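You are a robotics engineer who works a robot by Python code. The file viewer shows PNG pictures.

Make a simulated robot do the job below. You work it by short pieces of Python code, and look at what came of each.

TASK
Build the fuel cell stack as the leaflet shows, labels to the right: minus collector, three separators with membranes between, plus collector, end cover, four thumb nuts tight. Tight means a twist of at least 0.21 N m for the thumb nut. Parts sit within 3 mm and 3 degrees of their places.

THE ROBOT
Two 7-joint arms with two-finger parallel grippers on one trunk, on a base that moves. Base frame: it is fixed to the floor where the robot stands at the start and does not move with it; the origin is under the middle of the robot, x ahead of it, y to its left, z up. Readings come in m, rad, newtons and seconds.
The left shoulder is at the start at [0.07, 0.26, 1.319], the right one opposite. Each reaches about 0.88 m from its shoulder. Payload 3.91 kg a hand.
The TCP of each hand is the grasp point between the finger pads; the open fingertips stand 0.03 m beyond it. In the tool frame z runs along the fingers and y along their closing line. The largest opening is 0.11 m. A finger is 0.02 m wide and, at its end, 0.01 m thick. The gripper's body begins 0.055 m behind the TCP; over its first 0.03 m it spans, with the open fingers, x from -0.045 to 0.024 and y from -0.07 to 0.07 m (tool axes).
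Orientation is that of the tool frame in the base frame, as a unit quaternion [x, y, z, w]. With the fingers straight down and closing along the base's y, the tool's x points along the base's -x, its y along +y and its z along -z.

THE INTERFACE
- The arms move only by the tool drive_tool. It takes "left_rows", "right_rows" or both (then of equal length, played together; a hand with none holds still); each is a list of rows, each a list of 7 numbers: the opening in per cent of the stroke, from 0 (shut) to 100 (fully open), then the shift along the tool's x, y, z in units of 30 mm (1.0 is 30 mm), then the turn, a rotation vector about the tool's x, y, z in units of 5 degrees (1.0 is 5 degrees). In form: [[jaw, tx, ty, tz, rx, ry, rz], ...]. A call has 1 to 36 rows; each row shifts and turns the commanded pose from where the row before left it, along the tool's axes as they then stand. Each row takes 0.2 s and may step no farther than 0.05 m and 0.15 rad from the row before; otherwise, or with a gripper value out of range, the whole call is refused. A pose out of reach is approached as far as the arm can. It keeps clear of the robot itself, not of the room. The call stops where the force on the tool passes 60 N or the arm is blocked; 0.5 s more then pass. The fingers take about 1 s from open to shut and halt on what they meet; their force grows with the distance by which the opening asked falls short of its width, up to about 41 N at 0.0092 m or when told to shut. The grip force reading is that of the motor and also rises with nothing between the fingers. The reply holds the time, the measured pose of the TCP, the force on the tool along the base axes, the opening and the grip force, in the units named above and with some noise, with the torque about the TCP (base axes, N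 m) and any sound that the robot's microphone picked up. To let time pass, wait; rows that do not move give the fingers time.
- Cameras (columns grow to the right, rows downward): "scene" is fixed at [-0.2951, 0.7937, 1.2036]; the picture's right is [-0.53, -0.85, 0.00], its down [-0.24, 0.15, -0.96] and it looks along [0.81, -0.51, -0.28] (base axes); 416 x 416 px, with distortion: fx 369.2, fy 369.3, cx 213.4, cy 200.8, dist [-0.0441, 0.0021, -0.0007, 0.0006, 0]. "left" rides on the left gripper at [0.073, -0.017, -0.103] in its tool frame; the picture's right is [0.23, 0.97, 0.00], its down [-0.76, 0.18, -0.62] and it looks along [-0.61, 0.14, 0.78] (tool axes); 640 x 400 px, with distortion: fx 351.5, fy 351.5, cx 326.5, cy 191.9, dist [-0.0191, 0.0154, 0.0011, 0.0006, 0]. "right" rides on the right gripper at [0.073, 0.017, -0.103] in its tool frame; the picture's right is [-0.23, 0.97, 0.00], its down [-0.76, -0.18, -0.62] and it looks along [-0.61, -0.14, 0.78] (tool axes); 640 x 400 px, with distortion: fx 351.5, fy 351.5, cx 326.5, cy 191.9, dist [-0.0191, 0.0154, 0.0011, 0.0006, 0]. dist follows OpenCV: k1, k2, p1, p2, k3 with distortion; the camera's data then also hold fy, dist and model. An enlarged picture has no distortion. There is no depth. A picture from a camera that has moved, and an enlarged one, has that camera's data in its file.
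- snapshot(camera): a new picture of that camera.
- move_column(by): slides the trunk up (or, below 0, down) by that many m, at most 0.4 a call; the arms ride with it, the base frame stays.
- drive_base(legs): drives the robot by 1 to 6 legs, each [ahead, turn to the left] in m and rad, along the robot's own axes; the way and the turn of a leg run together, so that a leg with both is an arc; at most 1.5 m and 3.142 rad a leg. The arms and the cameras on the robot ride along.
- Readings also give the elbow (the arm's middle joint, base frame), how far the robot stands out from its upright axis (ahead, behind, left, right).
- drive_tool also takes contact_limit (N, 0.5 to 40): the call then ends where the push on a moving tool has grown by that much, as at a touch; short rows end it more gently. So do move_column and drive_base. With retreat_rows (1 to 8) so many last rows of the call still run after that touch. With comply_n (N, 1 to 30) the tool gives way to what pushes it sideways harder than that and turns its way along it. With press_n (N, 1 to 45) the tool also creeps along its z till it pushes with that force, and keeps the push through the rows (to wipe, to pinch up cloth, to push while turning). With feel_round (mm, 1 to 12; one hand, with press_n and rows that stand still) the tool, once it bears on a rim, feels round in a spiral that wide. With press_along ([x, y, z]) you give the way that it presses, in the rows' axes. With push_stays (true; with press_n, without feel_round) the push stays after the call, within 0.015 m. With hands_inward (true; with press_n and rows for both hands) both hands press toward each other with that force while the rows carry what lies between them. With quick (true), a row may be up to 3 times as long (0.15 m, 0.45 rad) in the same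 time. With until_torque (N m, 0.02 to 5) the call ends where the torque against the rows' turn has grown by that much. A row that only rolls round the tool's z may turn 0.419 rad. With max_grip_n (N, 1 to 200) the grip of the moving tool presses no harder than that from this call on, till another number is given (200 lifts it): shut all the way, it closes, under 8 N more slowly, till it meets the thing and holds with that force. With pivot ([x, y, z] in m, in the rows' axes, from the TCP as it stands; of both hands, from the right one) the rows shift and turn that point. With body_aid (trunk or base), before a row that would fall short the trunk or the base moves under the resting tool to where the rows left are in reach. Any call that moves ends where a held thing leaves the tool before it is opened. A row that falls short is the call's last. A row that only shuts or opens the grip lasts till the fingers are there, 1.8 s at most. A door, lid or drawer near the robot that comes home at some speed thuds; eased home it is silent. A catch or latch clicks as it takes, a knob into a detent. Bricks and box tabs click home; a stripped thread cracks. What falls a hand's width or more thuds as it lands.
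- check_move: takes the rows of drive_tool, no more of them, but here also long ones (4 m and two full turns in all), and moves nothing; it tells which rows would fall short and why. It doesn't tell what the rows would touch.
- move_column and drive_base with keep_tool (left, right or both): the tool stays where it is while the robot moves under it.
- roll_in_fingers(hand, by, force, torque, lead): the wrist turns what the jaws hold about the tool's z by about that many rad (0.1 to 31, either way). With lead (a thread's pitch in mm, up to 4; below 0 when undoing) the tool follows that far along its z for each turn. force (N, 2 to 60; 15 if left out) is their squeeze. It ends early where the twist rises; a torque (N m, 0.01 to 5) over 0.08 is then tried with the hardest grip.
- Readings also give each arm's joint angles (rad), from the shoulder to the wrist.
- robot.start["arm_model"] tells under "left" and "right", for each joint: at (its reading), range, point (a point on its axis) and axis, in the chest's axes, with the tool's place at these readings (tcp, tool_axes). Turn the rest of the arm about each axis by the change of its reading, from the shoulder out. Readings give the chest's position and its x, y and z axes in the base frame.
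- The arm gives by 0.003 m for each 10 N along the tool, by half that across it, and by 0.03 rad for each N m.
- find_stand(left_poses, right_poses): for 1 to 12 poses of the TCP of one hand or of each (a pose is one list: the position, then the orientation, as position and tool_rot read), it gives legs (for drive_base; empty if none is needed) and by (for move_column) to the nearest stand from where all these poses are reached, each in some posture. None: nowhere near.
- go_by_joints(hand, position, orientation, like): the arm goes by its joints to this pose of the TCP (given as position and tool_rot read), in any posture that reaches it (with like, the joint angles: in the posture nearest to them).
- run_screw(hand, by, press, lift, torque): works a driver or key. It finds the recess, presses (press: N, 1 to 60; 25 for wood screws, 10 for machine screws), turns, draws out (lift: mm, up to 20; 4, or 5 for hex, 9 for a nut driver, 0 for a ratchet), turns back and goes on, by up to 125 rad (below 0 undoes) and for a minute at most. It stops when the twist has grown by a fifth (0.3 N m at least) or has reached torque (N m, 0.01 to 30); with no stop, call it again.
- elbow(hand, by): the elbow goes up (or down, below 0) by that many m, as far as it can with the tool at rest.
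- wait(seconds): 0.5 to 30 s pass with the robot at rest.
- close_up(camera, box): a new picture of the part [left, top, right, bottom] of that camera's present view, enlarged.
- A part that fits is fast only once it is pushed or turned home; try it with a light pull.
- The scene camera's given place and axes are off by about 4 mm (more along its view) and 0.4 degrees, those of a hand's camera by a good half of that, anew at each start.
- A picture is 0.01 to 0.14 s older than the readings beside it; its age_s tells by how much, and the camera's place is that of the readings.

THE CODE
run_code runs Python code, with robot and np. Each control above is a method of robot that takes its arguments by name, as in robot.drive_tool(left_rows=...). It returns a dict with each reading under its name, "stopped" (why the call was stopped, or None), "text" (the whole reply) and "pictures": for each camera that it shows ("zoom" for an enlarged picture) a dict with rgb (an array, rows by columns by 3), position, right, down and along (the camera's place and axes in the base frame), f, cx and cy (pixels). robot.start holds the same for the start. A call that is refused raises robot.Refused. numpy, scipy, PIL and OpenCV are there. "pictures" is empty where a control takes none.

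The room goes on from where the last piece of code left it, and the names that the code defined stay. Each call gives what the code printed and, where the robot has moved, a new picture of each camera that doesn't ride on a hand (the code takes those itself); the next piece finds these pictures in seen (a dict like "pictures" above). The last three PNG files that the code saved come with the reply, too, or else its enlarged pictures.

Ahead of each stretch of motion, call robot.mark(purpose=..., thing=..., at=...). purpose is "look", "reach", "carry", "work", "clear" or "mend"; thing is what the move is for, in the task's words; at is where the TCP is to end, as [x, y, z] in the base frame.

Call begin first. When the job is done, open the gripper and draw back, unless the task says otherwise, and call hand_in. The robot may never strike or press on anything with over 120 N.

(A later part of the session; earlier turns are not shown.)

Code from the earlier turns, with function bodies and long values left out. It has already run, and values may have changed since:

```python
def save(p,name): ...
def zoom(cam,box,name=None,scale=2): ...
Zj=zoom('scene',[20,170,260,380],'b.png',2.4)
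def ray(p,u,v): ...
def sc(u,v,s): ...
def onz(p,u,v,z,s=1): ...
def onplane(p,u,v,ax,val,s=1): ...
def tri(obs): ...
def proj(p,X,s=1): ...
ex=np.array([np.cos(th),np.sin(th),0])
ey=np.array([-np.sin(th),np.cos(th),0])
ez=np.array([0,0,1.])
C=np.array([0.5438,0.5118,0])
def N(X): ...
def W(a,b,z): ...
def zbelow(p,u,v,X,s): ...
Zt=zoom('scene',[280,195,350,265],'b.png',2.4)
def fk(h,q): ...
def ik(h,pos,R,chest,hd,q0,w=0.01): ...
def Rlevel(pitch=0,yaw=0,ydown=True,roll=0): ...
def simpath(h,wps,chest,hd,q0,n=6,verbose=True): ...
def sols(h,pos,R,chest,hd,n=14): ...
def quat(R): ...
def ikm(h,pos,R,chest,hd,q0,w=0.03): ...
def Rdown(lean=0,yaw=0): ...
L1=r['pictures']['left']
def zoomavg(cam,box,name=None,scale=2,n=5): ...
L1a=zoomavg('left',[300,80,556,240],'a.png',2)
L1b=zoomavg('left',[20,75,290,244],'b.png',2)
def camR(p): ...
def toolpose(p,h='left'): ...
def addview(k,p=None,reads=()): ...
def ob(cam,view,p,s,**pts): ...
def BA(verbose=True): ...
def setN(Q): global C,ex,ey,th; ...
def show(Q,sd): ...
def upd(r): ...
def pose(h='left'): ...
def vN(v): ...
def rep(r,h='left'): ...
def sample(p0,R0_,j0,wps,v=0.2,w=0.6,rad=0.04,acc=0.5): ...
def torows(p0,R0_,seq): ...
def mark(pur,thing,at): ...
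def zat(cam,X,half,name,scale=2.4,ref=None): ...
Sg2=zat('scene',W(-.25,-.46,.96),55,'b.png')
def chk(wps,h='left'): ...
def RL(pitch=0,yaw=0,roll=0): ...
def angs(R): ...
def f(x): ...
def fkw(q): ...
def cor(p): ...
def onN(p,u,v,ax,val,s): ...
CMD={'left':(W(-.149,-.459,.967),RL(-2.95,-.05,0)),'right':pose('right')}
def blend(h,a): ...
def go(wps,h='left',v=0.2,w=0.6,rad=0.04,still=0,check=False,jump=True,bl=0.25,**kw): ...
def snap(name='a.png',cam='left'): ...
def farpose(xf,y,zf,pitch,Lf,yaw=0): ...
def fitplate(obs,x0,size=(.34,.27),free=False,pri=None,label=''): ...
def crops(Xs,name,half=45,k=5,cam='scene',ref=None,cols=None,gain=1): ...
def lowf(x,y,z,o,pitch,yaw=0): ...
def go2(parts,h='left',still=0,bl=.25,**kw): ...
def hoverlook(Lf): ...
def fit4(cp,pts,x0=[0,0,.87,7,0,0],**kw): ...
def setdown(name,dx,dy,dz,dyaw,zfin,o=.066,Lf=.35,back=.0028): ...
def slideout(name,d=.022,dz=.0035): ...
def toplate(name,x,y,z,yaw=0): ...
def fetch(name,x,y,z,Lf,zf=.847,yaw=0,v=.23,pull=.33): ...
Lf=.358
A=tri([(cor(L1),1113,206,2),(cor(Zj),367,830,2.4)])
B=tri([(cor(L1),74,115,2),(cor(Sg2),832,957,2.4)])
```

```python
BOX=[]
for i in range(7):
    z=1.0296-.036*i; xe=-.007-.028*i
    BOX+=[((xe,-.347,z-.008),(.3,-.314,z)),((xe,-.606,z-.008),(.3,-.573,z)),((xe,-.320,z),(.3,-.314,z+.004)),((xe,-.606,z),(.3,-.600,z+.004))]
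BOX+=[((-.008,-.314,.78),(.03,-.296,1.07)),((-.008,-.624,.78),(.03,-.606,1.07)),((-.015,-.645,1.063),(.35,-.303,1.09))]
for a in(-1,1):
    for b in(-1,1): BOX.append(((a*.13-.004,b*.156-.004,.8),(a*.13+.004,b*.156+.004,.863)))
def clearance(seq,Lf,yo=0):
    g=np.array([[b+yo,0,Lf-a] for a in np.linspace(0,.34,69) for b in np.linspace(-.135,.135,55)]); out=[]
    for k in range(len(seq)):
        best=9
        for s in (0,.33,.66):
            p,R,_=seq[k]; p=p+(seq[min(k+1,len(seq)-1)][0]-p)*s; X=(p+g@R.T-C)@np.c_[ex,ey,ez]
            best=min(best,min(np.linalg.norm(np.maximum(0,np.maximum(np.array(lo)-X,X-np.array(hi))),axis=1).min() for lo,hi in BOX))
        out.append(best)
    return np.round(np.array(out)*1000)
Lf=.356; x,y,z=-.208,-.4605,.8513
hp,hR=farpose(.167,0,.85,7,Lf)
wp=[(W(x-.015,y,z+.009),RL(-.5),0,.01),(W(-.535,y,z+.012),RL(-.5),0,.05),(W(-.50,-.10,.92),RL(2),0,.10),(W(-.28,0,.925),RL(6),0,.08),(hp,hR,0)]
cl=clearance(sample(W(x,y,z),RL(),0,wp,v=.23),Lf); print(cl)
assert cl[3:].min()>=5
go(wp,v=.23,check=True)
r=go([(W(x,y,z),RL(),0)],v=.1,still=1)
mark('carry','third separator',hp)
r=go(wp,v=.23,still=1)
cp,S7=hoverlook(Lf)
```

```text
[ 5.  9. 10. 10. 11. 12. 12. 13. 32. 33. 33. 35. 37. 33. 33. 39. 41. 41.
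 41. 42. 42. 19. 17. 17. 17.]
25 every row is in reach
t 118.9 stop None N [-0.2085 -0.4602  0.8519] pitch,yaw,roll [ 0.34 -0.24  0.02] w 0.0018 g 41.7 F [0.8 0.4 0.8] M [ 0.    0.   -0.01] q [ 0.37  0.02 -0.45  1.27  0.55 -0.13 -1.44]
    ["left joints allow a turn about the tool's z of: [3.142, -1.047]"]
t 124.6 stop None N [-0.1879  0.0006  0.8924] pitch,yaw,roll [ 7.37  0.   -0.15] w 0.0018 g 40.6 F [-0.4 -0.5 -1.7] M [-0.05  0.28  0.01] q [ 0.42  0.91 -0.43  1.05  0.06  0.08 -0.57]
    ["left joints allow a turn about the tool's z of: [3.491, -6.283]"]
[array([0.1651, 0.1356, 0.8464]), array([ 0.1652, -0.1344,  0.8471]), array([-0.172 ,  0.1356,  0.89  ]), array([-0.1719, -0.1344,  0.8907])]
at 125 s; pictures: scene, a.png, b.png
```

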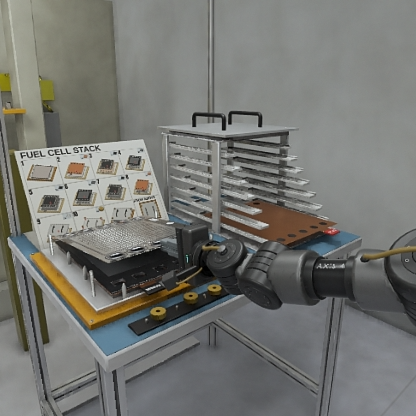

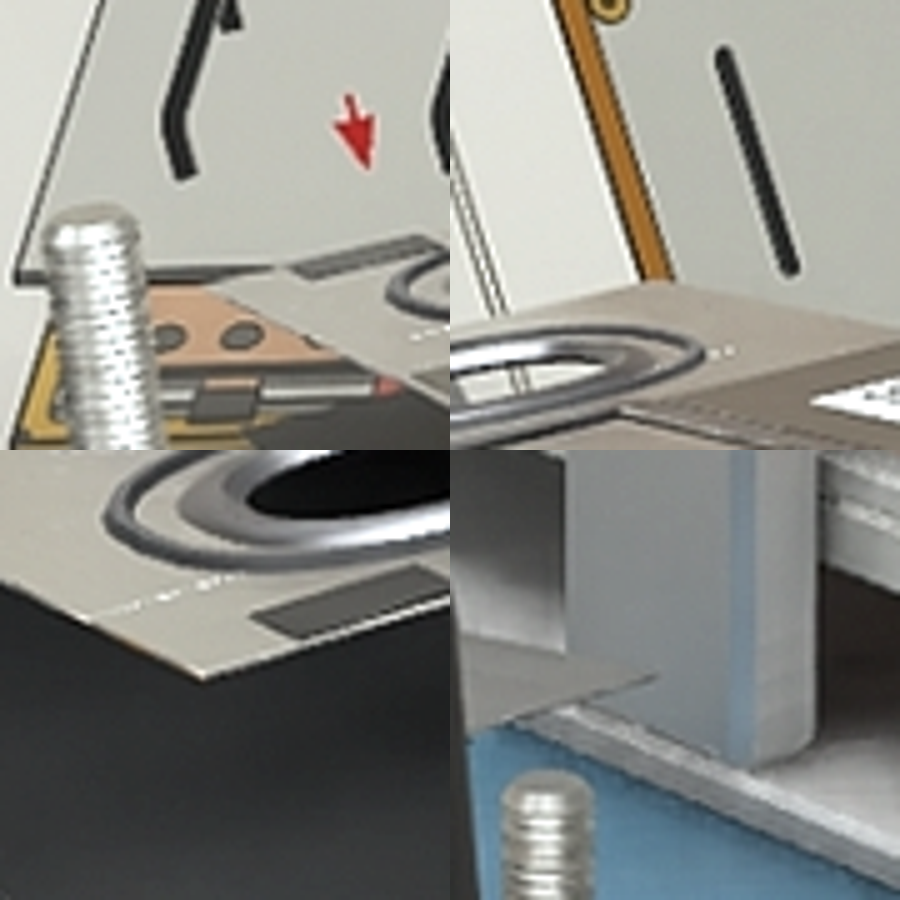

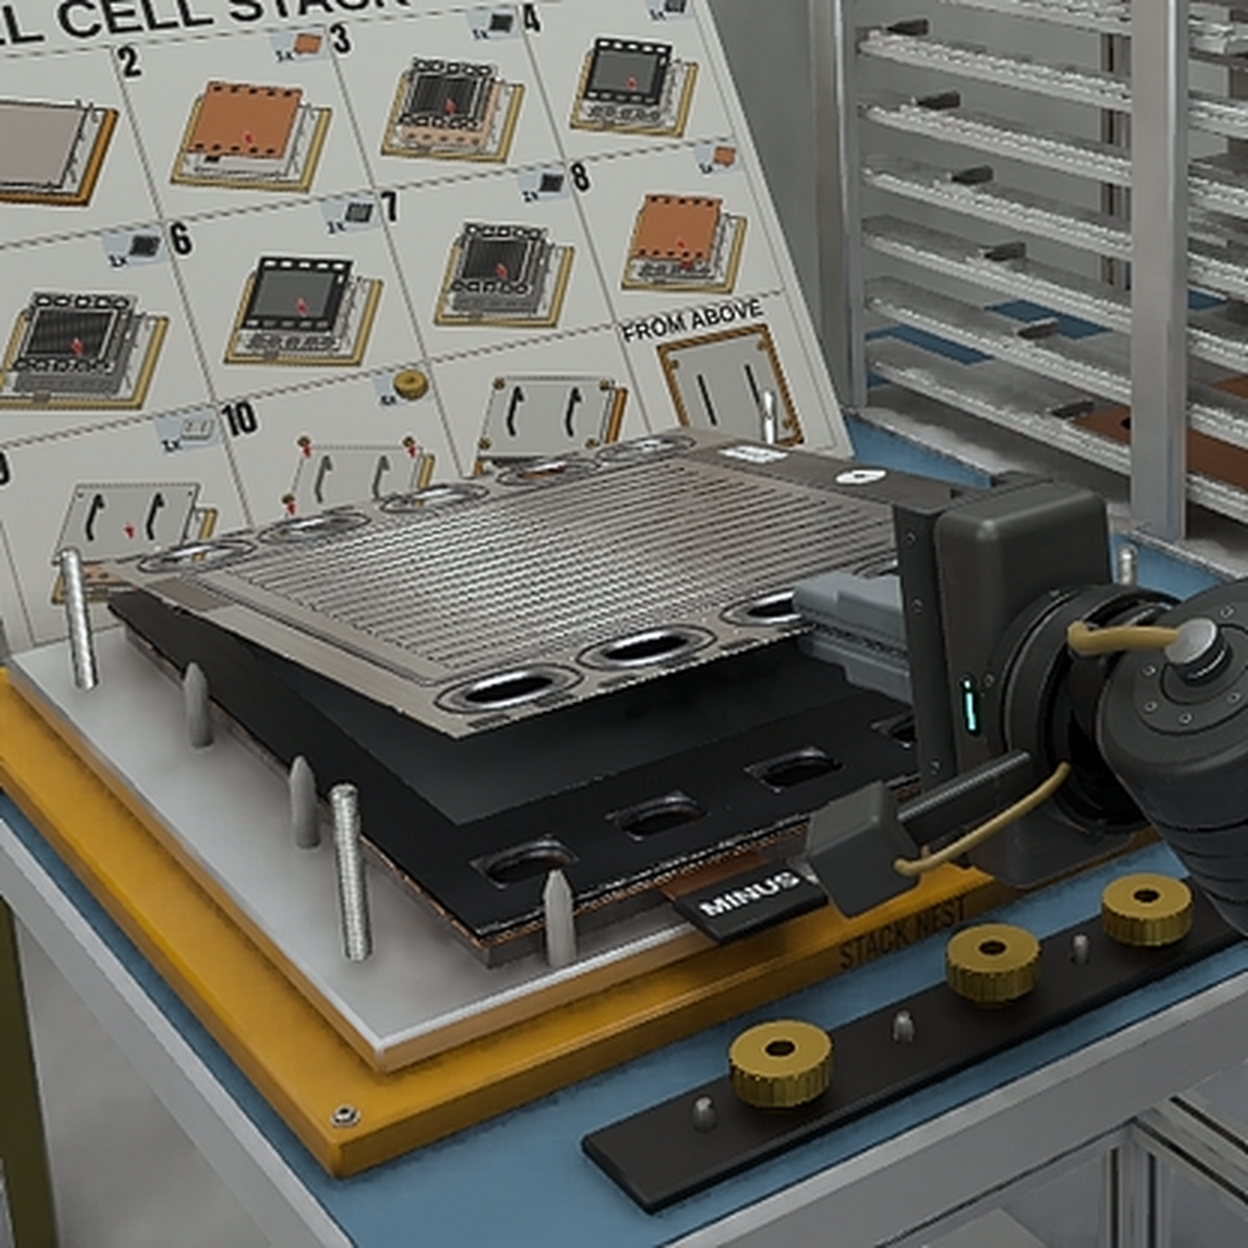

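```python
x=fit4(cp,[(204,285),(657,278),(202,678),(659,674)])
print(N(CMD['left'][0]),angs(CMD['left'][1]))
cq=crops([W(-.171,.125,.826)],'a.png',half=60,k=9,gain=1.6)
```

```text
centre,pitch,yaw,roll [-0.0042  0.003   0.8667  8.2528  0.1521 -0.0923] res [-1.5 -0.2  2.   0.2  0.8  0.2 -1.2 -0.3]
    {'FL': array([0.1636, 0.1385, 0.8421]), 'FR': array([ 0.1644, -0.1315,  0.8425]), 'NL': array([-0.1728,  0.1376,  0.8909]), 'NR': array([-0.1721, -0.1324,  0.8913])}
[-0.1867  0.0001  0.8931] [ 7.09  0.   -0.04]
at 125 s; pictures: none, as the robot has not moved
```

View /workdir/runs/start0/a.png

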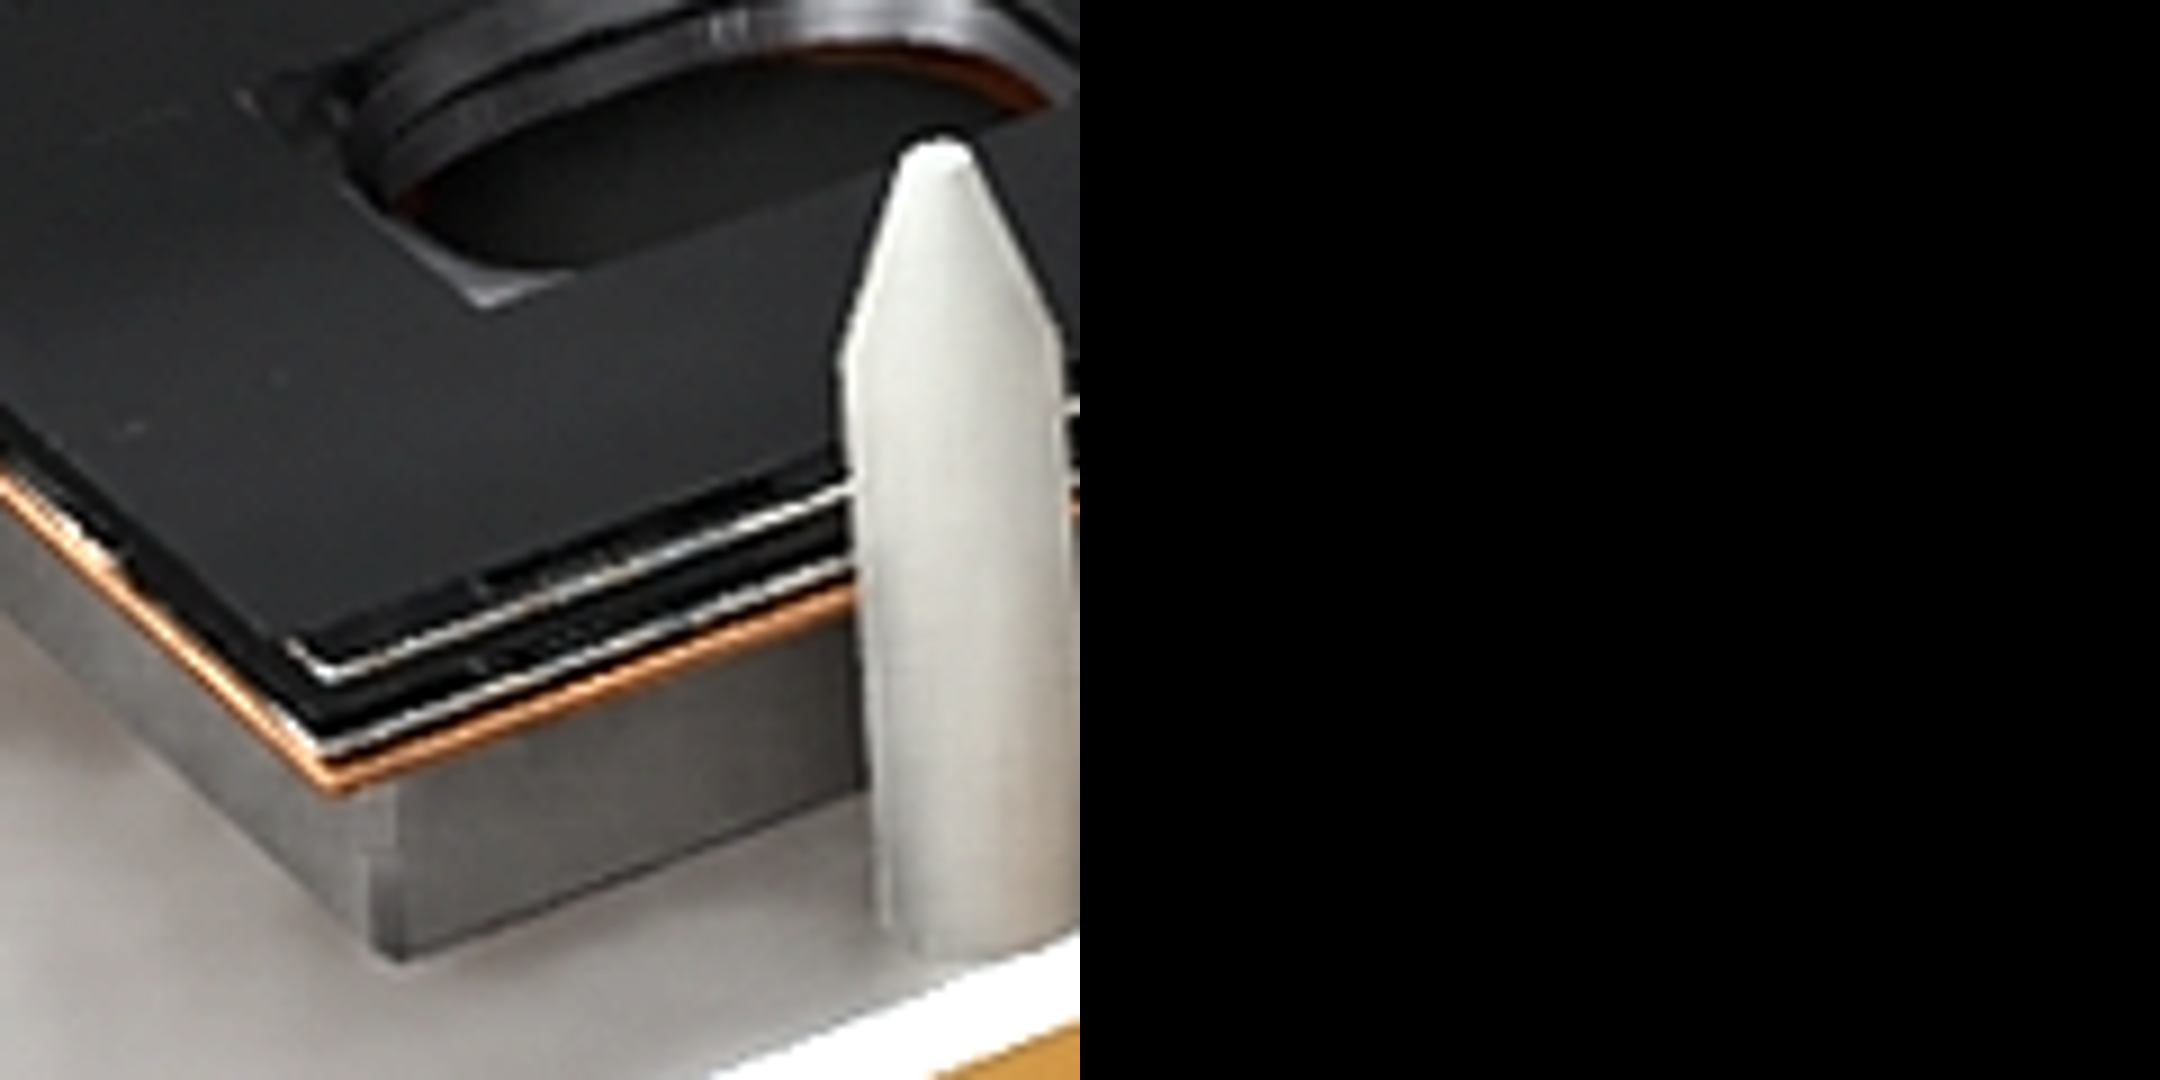

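```python
r=setdown('third separator',.0058,-.003,-.0178,-.15,.8374,Lf=Lf,back=.0030)
L6=snap(); S6=zoomavg('scene',[40,195,170,325],'b.png',3,n=2)
cq=crops([W(-.171,.125,.832)],'c.png',half=60,k=8,gain=1.3,cols=1)
```

```text
rows 15
t 127.9 stop None N [-0.1817 -0.0021  0.8715] pitch,yaw,roll [ 3.45 -0.23  0.02] w 0.0668 g 0.1 F [-0.6 -0.4 -0.3] M [-0.01  0.02  0.01] q [ 0.45  0.83 -0.44  0.9   0.13  0.22 -0.62]
    ['left_mean force: [-0.26, -0.06, -0.34]', 'right_mean force: [-0.33, -0.32, 0.13]', "left joints allow a turn about the tool's z of: [3.665, -6.283]"]
at 128 s; pictures: scene, a.png, b.png, c.png
```

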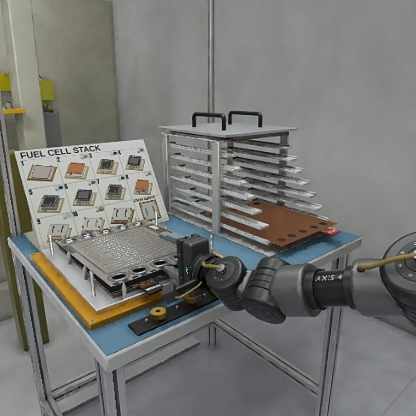

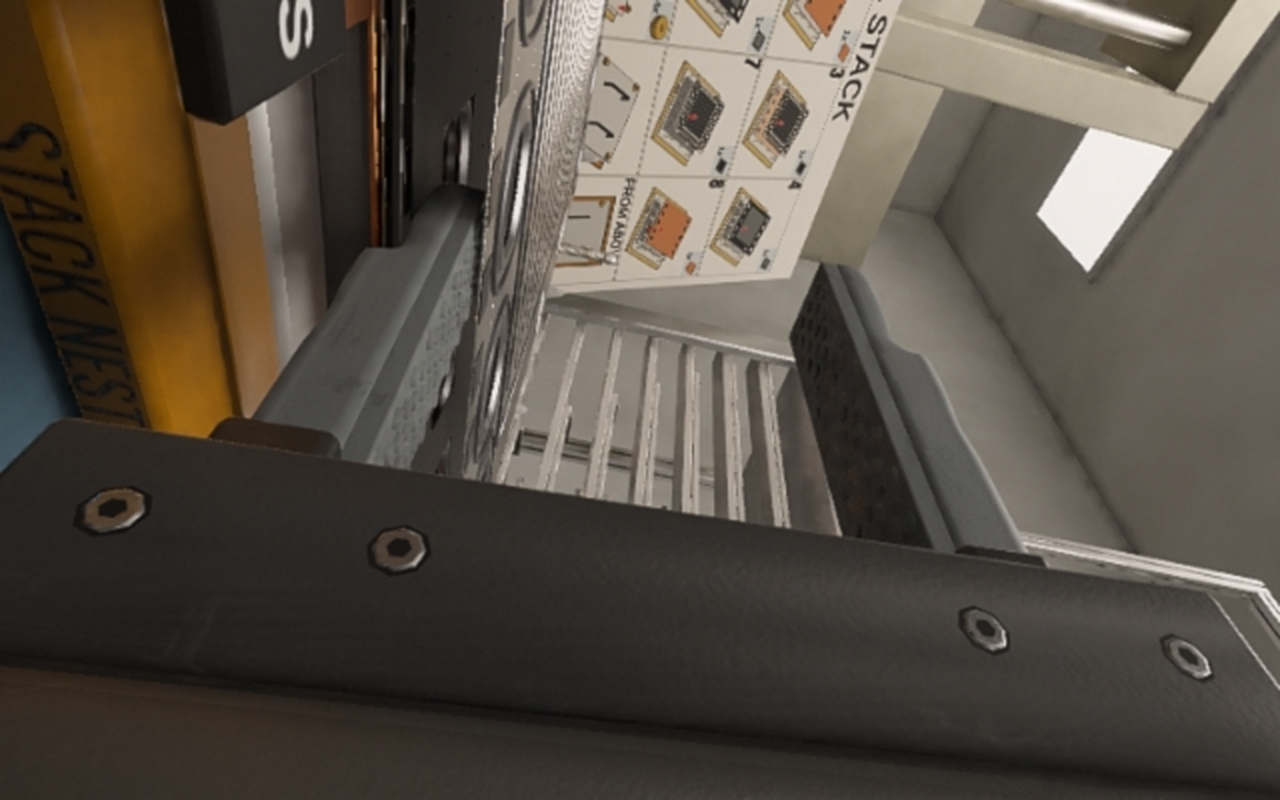

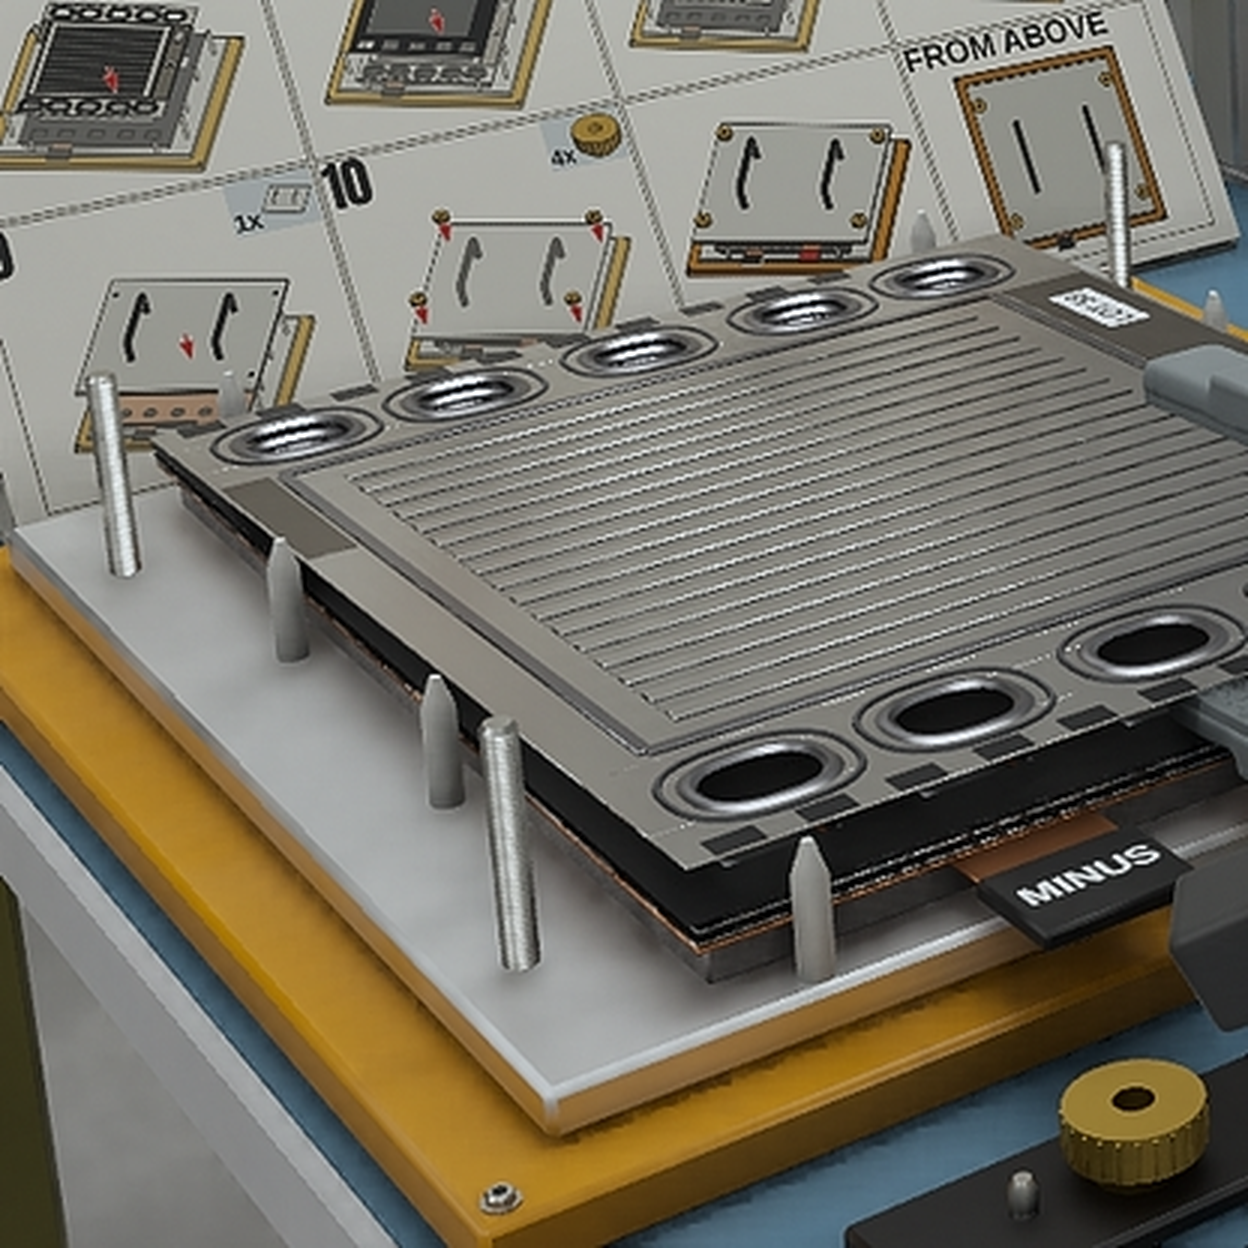

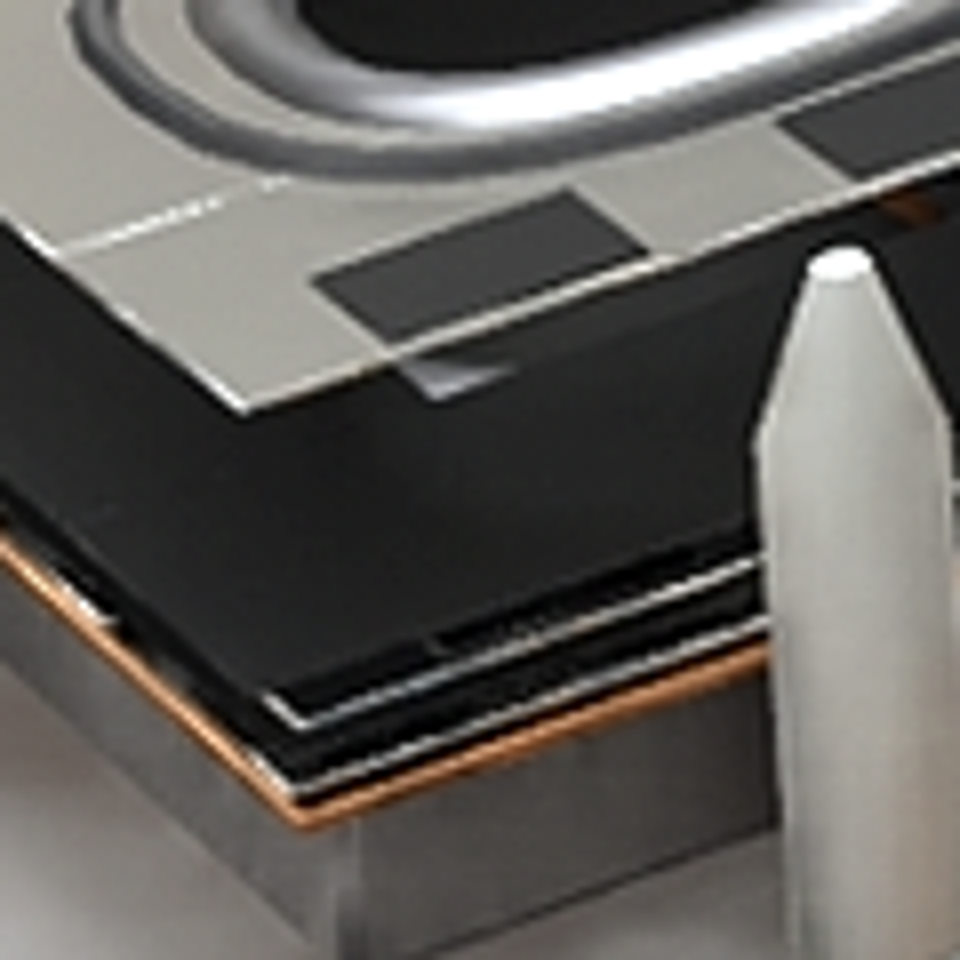

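```python
print(onN(cq[0],245,410,0,-.169,8),onN(cq[0],303,815,0,-.171,8))
c,Rc_=CMD['left']; mark('clear','third separator',c-.028*ex)
r=go([(c-.002*ex-.001*ez,Rc_,60),(c-.010*ex-.0022*ez,Rc_,60)],v=.015,bl=0)
L6=snap(); cq=crops([W(-.171,.125,.832)],'c.png',half=60,k=8,gain=1.3,cols=1)
```

```text
[-0.169   0.1344  0.8379] [-0.171   0.1342  0.8197]
t 129.3 stop None N [-0.1902 -0.0036  0.8705] pitch,yaw,roll [ 2.8  -0.18  0.14] w 0.0661 g 0.2 F [4.1 0.6 3.3] M [-0.01 -0.3  -0.01] q [ 0.41  0.83 -0.42  0.94  0.15  0.22 -0.61]
    ["left joints allow a turn about the tool's z of: [3.665, -6.283]"]
at 129 s; pictures: scene, a.png, c.png
```

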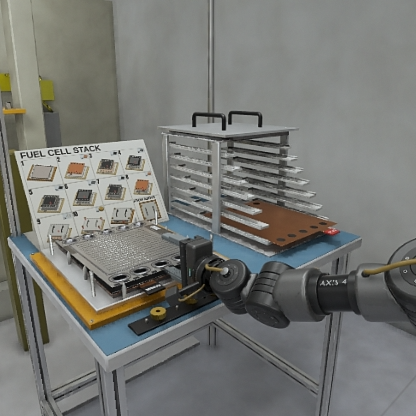

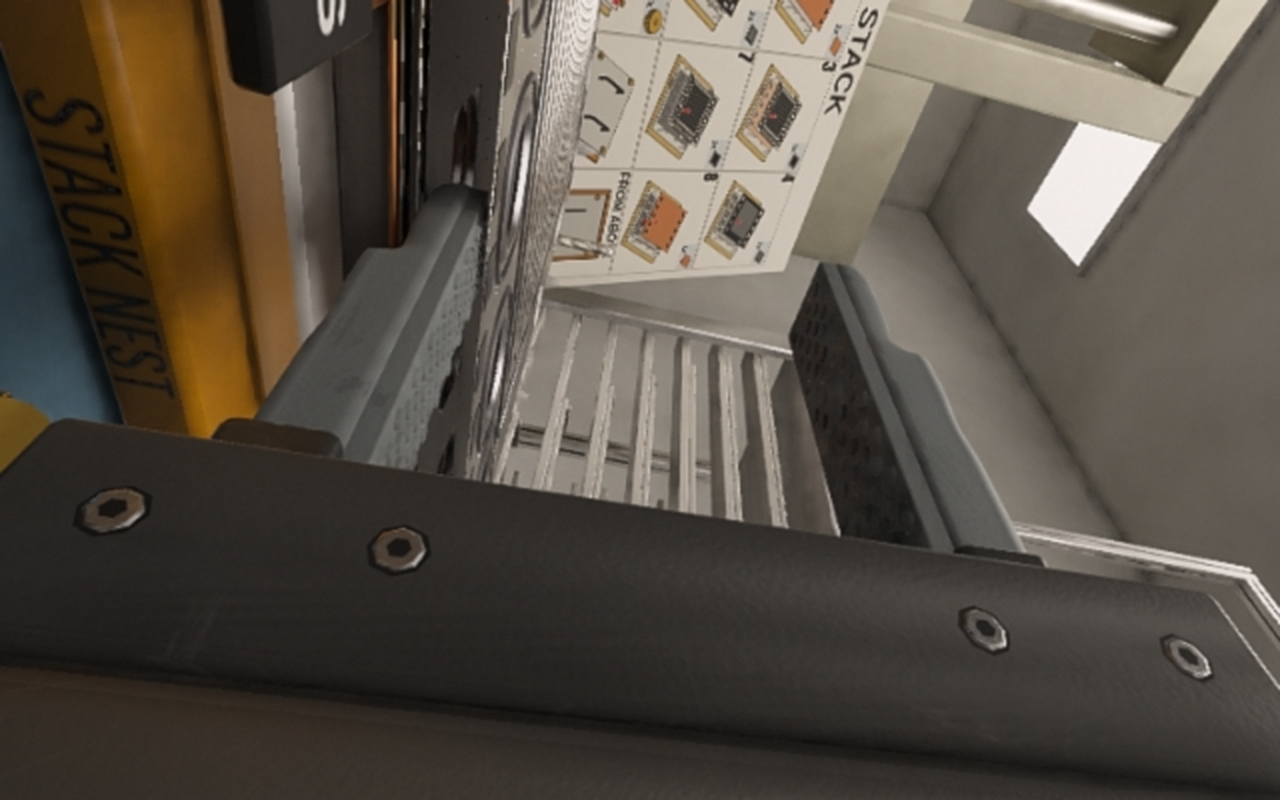

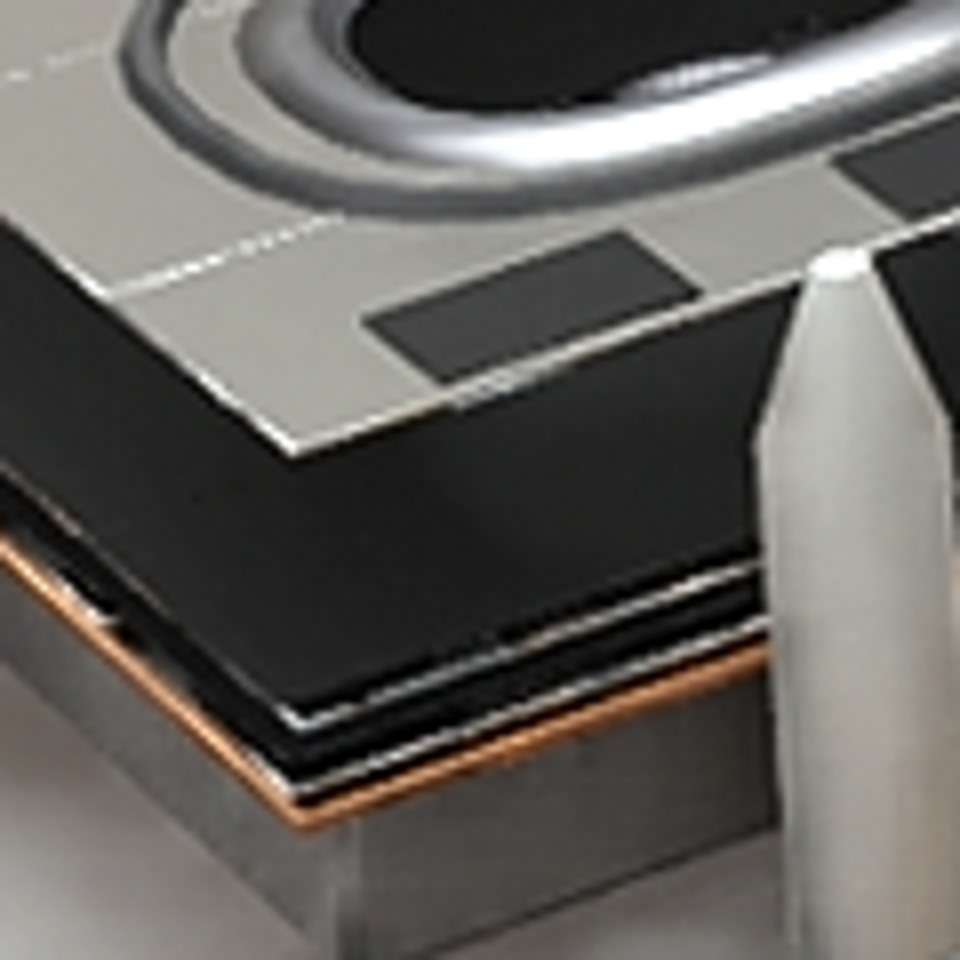

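```python
c,Rc_=CMD['left']
r=go([(c-.02*ex-.0006*ez,Rc_,60)],v=.03,bl=.15)
S6=zoomavg('scene',[40,195,170,325],'b.png',3,n=2)
for a,b in (((341,41),(857,512)),((470,50),(750,560)),((490,135),(627,524))):
    X,e=tri([(cor(L1b),*a,2),(cor(Zt),*b,2.4)]); print(N(X),e)
print([onN(L1b,*q,2,.8170,2) for q in [(341,41),(470,50),(490,135),(366,124)]])
print([onN(L1b,*q,2,.8150,2) for q in [(205,150),(385,163),(1023,214)]])
X=onN(Zt,750,560,2,.817,2.4); print(X,onN(Zt,749,576,0,X[0],2.4))
L6=snap()
```

```text
t 131.0 stop None N [-0.2103 -0.0027  0.8682] pitch,yaw,roll [ 3.45 -0.23  0.02] w 0.0667 g 0.0 F [-0.6 -0.3 -0.1] M [0.03 0.03 0.05] q [ 0.32  0.87 -0.39  1.04  0.18  0.17 -0.59]
    ["left joints allow a turn about the tool's z of: [3.491, -6.283]"]
[-0.2639 -0.5357  0.8164] [0.0006 0.0006]
[-0.2642 -0.4959  0.816 ] [0.0005 0.0005]
[-0.2341 -0.4984  0.8143] [0.0005 0.0005]
[array([-0.2636, -0.5351,  0.817 ]), array([-0.2642, -0.4951,  0.817 ]), array([-0.2351, -0.4966,  0.817 ]), array([-0.2355, -0.5361,  0.817 ])]
[array([-0.2203, -0.5937,  0.815 ]), array([-0.2207, -0.5355,  0.815 ]), array([-0.2204, -0.3241,  0.815 ])]
[-0.2661 -0.4937  0.817 ] [-0.2661 -0.4939  0.8135]
at 131 s; pictures: scene, b.png, a.png
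```

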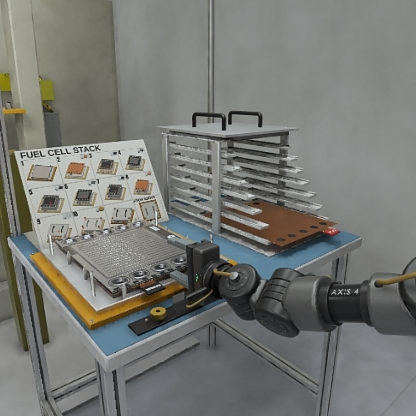

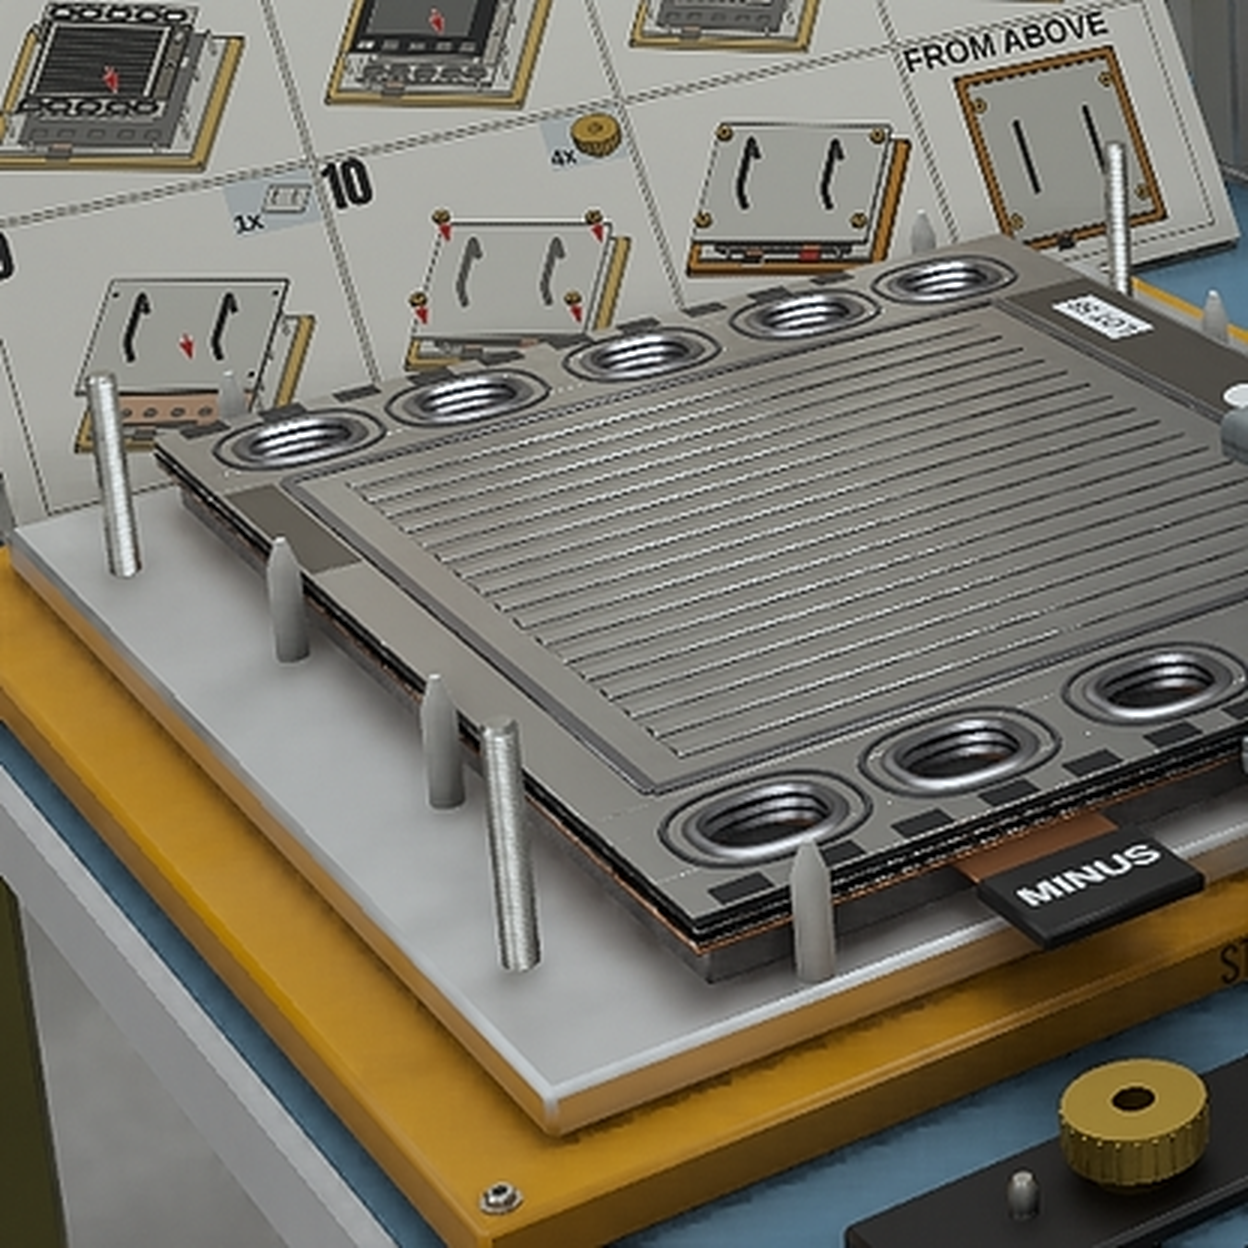

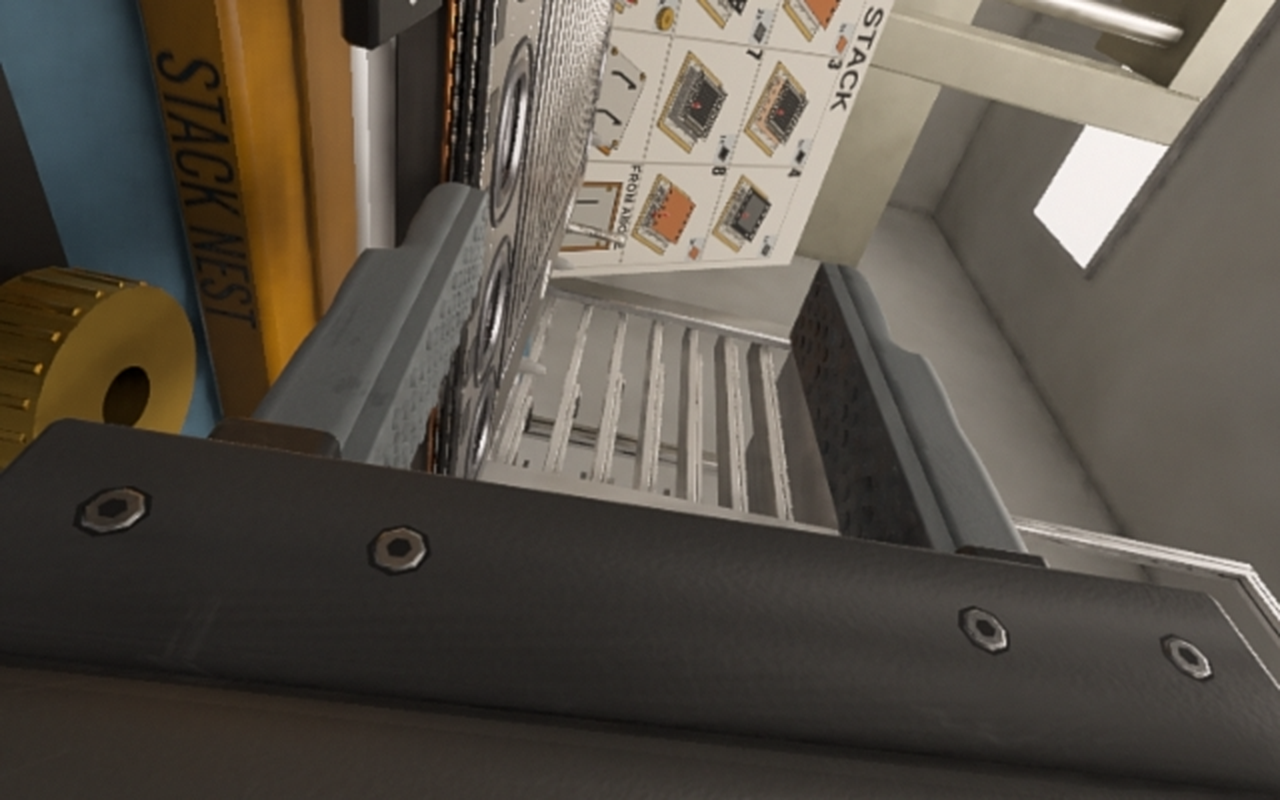

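```python
g=W(-.252,-.5075,.8145); mark('reach','plus collector',g)
r=go([(W(-.26,-.02,.90),RL(2),50),(W(-.35,-.33,.875),RL(),18,.08),(W(-.35,-.5075,.8145),RL(),18,.04),(g,RL(),18)],v=.2,jump=False)
L6=snap(); S8=zoomavg('scene',[290,190,380,280],'c.png',3,n=2);
```

```text
t 135.3 stop None N [-0.2513 -0.5065  0.8125] pitch,yaw,roll [-0.29 -0.18  0.04] w 0.0219 g 0.2 F [-0.4 -0.  -0.1] M [-0.01  0.   -0.03] q [ 0.35 -0.02 -0.65  1.18  0.75 -0.06 -1.36]
    ["left joints allow a turn about the tool's z of: [2.967, -1.047]"]
at 135 s; pictures: scene, a.png, c.png
```

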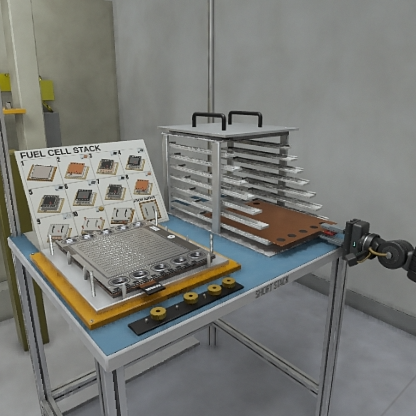

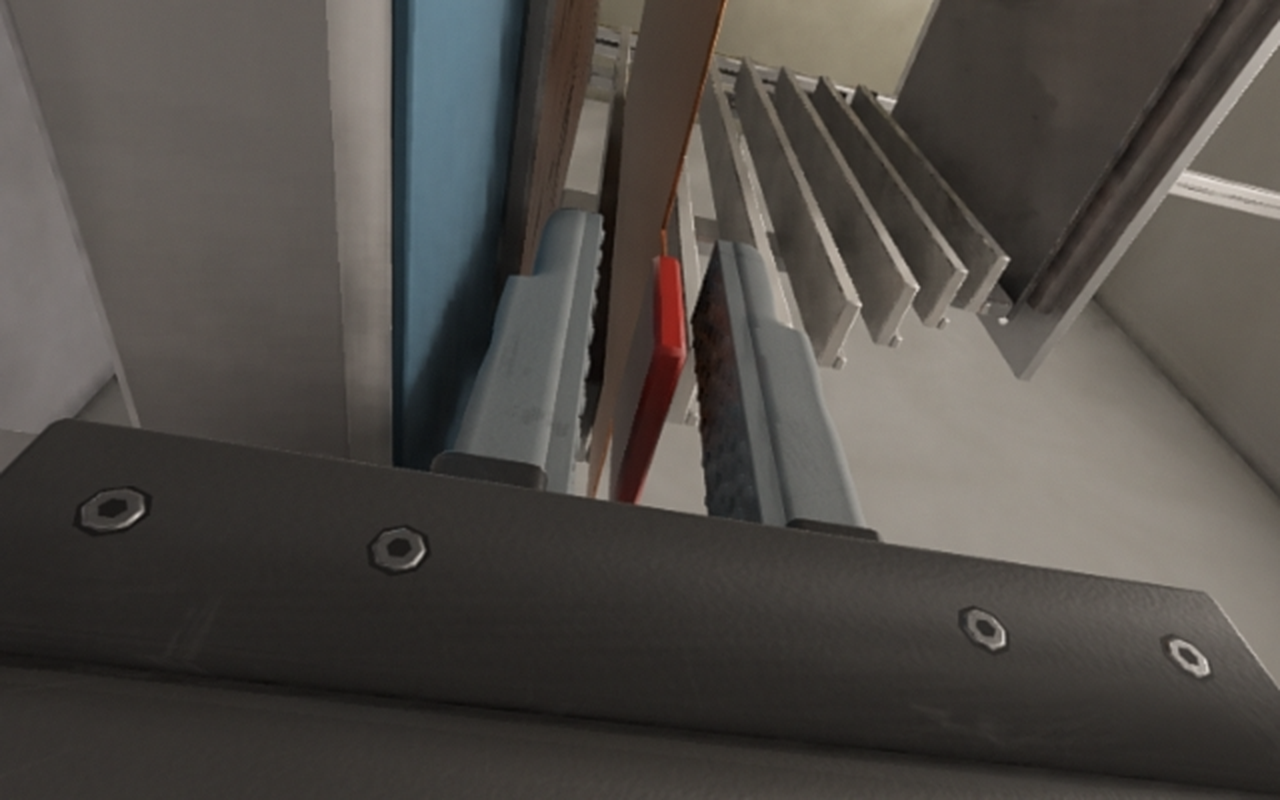

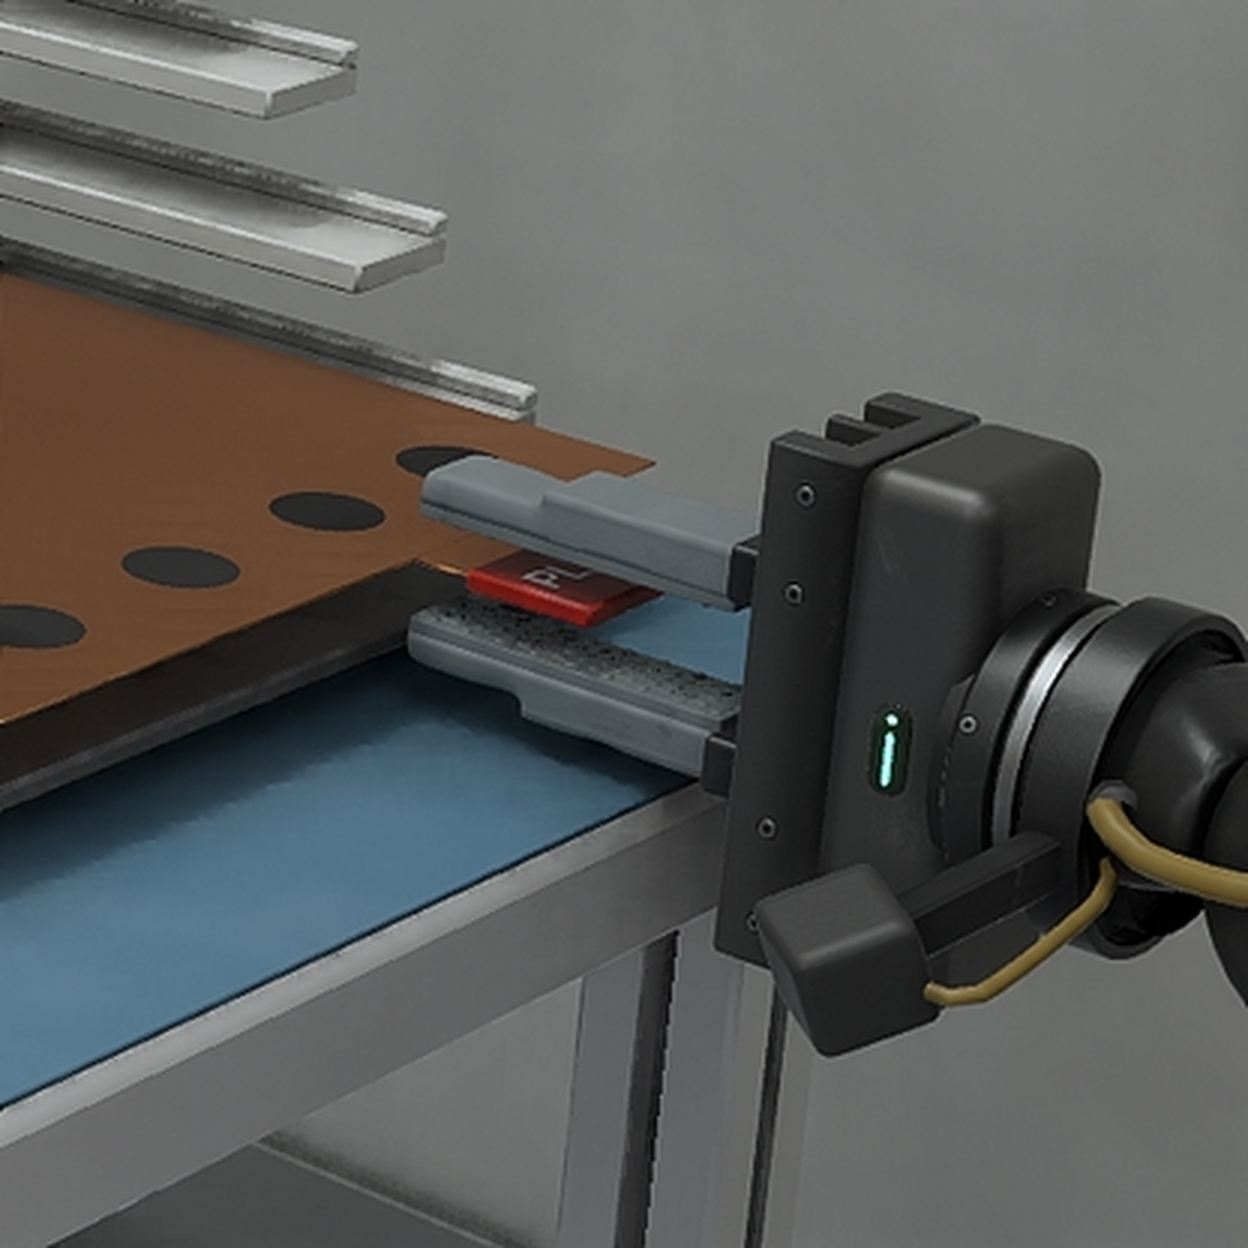

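```python
for a,b in (((664,229),(418,562)),((718,241),(421,513)),((599,213),(409,617)),((672,350),(585,615))):
    X,e=tri([(cor(L6),*a,2),(cor(S8),*b,3)]); print(N(X),e)
r=go([(W(-.2524,-.5075,.8147),RL(),0)],v=.1,still=1); G=pose()
mark('carry','plus collector',W(-.2,-.05,.89))
r=go([(W(-.272,-.5075,.821),RL(-2.0,0,.5),0)],v=.03,still=4,bl=0)
L6=snap(); S8=zoomavg('scene',[180,180,370,280],'c.png',3,n=2);
```

```text
[-0.2223 -0.4969  0.8139] [0.0009 0.0009]
[-0.2219 -0.4972  0.8251] [0.0007 0.0007]
[-0.2214 -0.4968  0.8008] [0.001 0.001]
[-0.2629 -0.497   0.8142] [0.0006 0.0006]
t 136.0 stop None N [-0.2522 -0.508   0.8134] pitch,yaw,roll [-0.18 -0.07  0.04] w 0.0048 g 40.5 F [ 1.3 -1.3  0.9] M [0.05 0.06 0.03] q [ 0.35 -0.02 -0.65  1.18  0.75 -0.06 -1.37]
    ["left joints allow a turn about the tool's z of: [2.967, -0.873]"]
t 138.9 stop None N [-0.2723 -0.5074  0.8208] pitch,yaw,roll [-1.18 -0.01  0.37] w 0.0056 g 41.5 F [-0.4  0.4 -8.1] M [-0.25  1.27  0.02] q [ 0.3  -0.   -0.67  1.28  0.78 -0.07 -1.41]
    ['left_mean force: [0.04, 0.06, -7.54]', 'right_mean force: [0.13, 0.05, 0.08]', "left joints allow a turn about the tool's z of: [2.618, -1.222]"]
at 139 s; pictures: scene, a.png, c.png
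```

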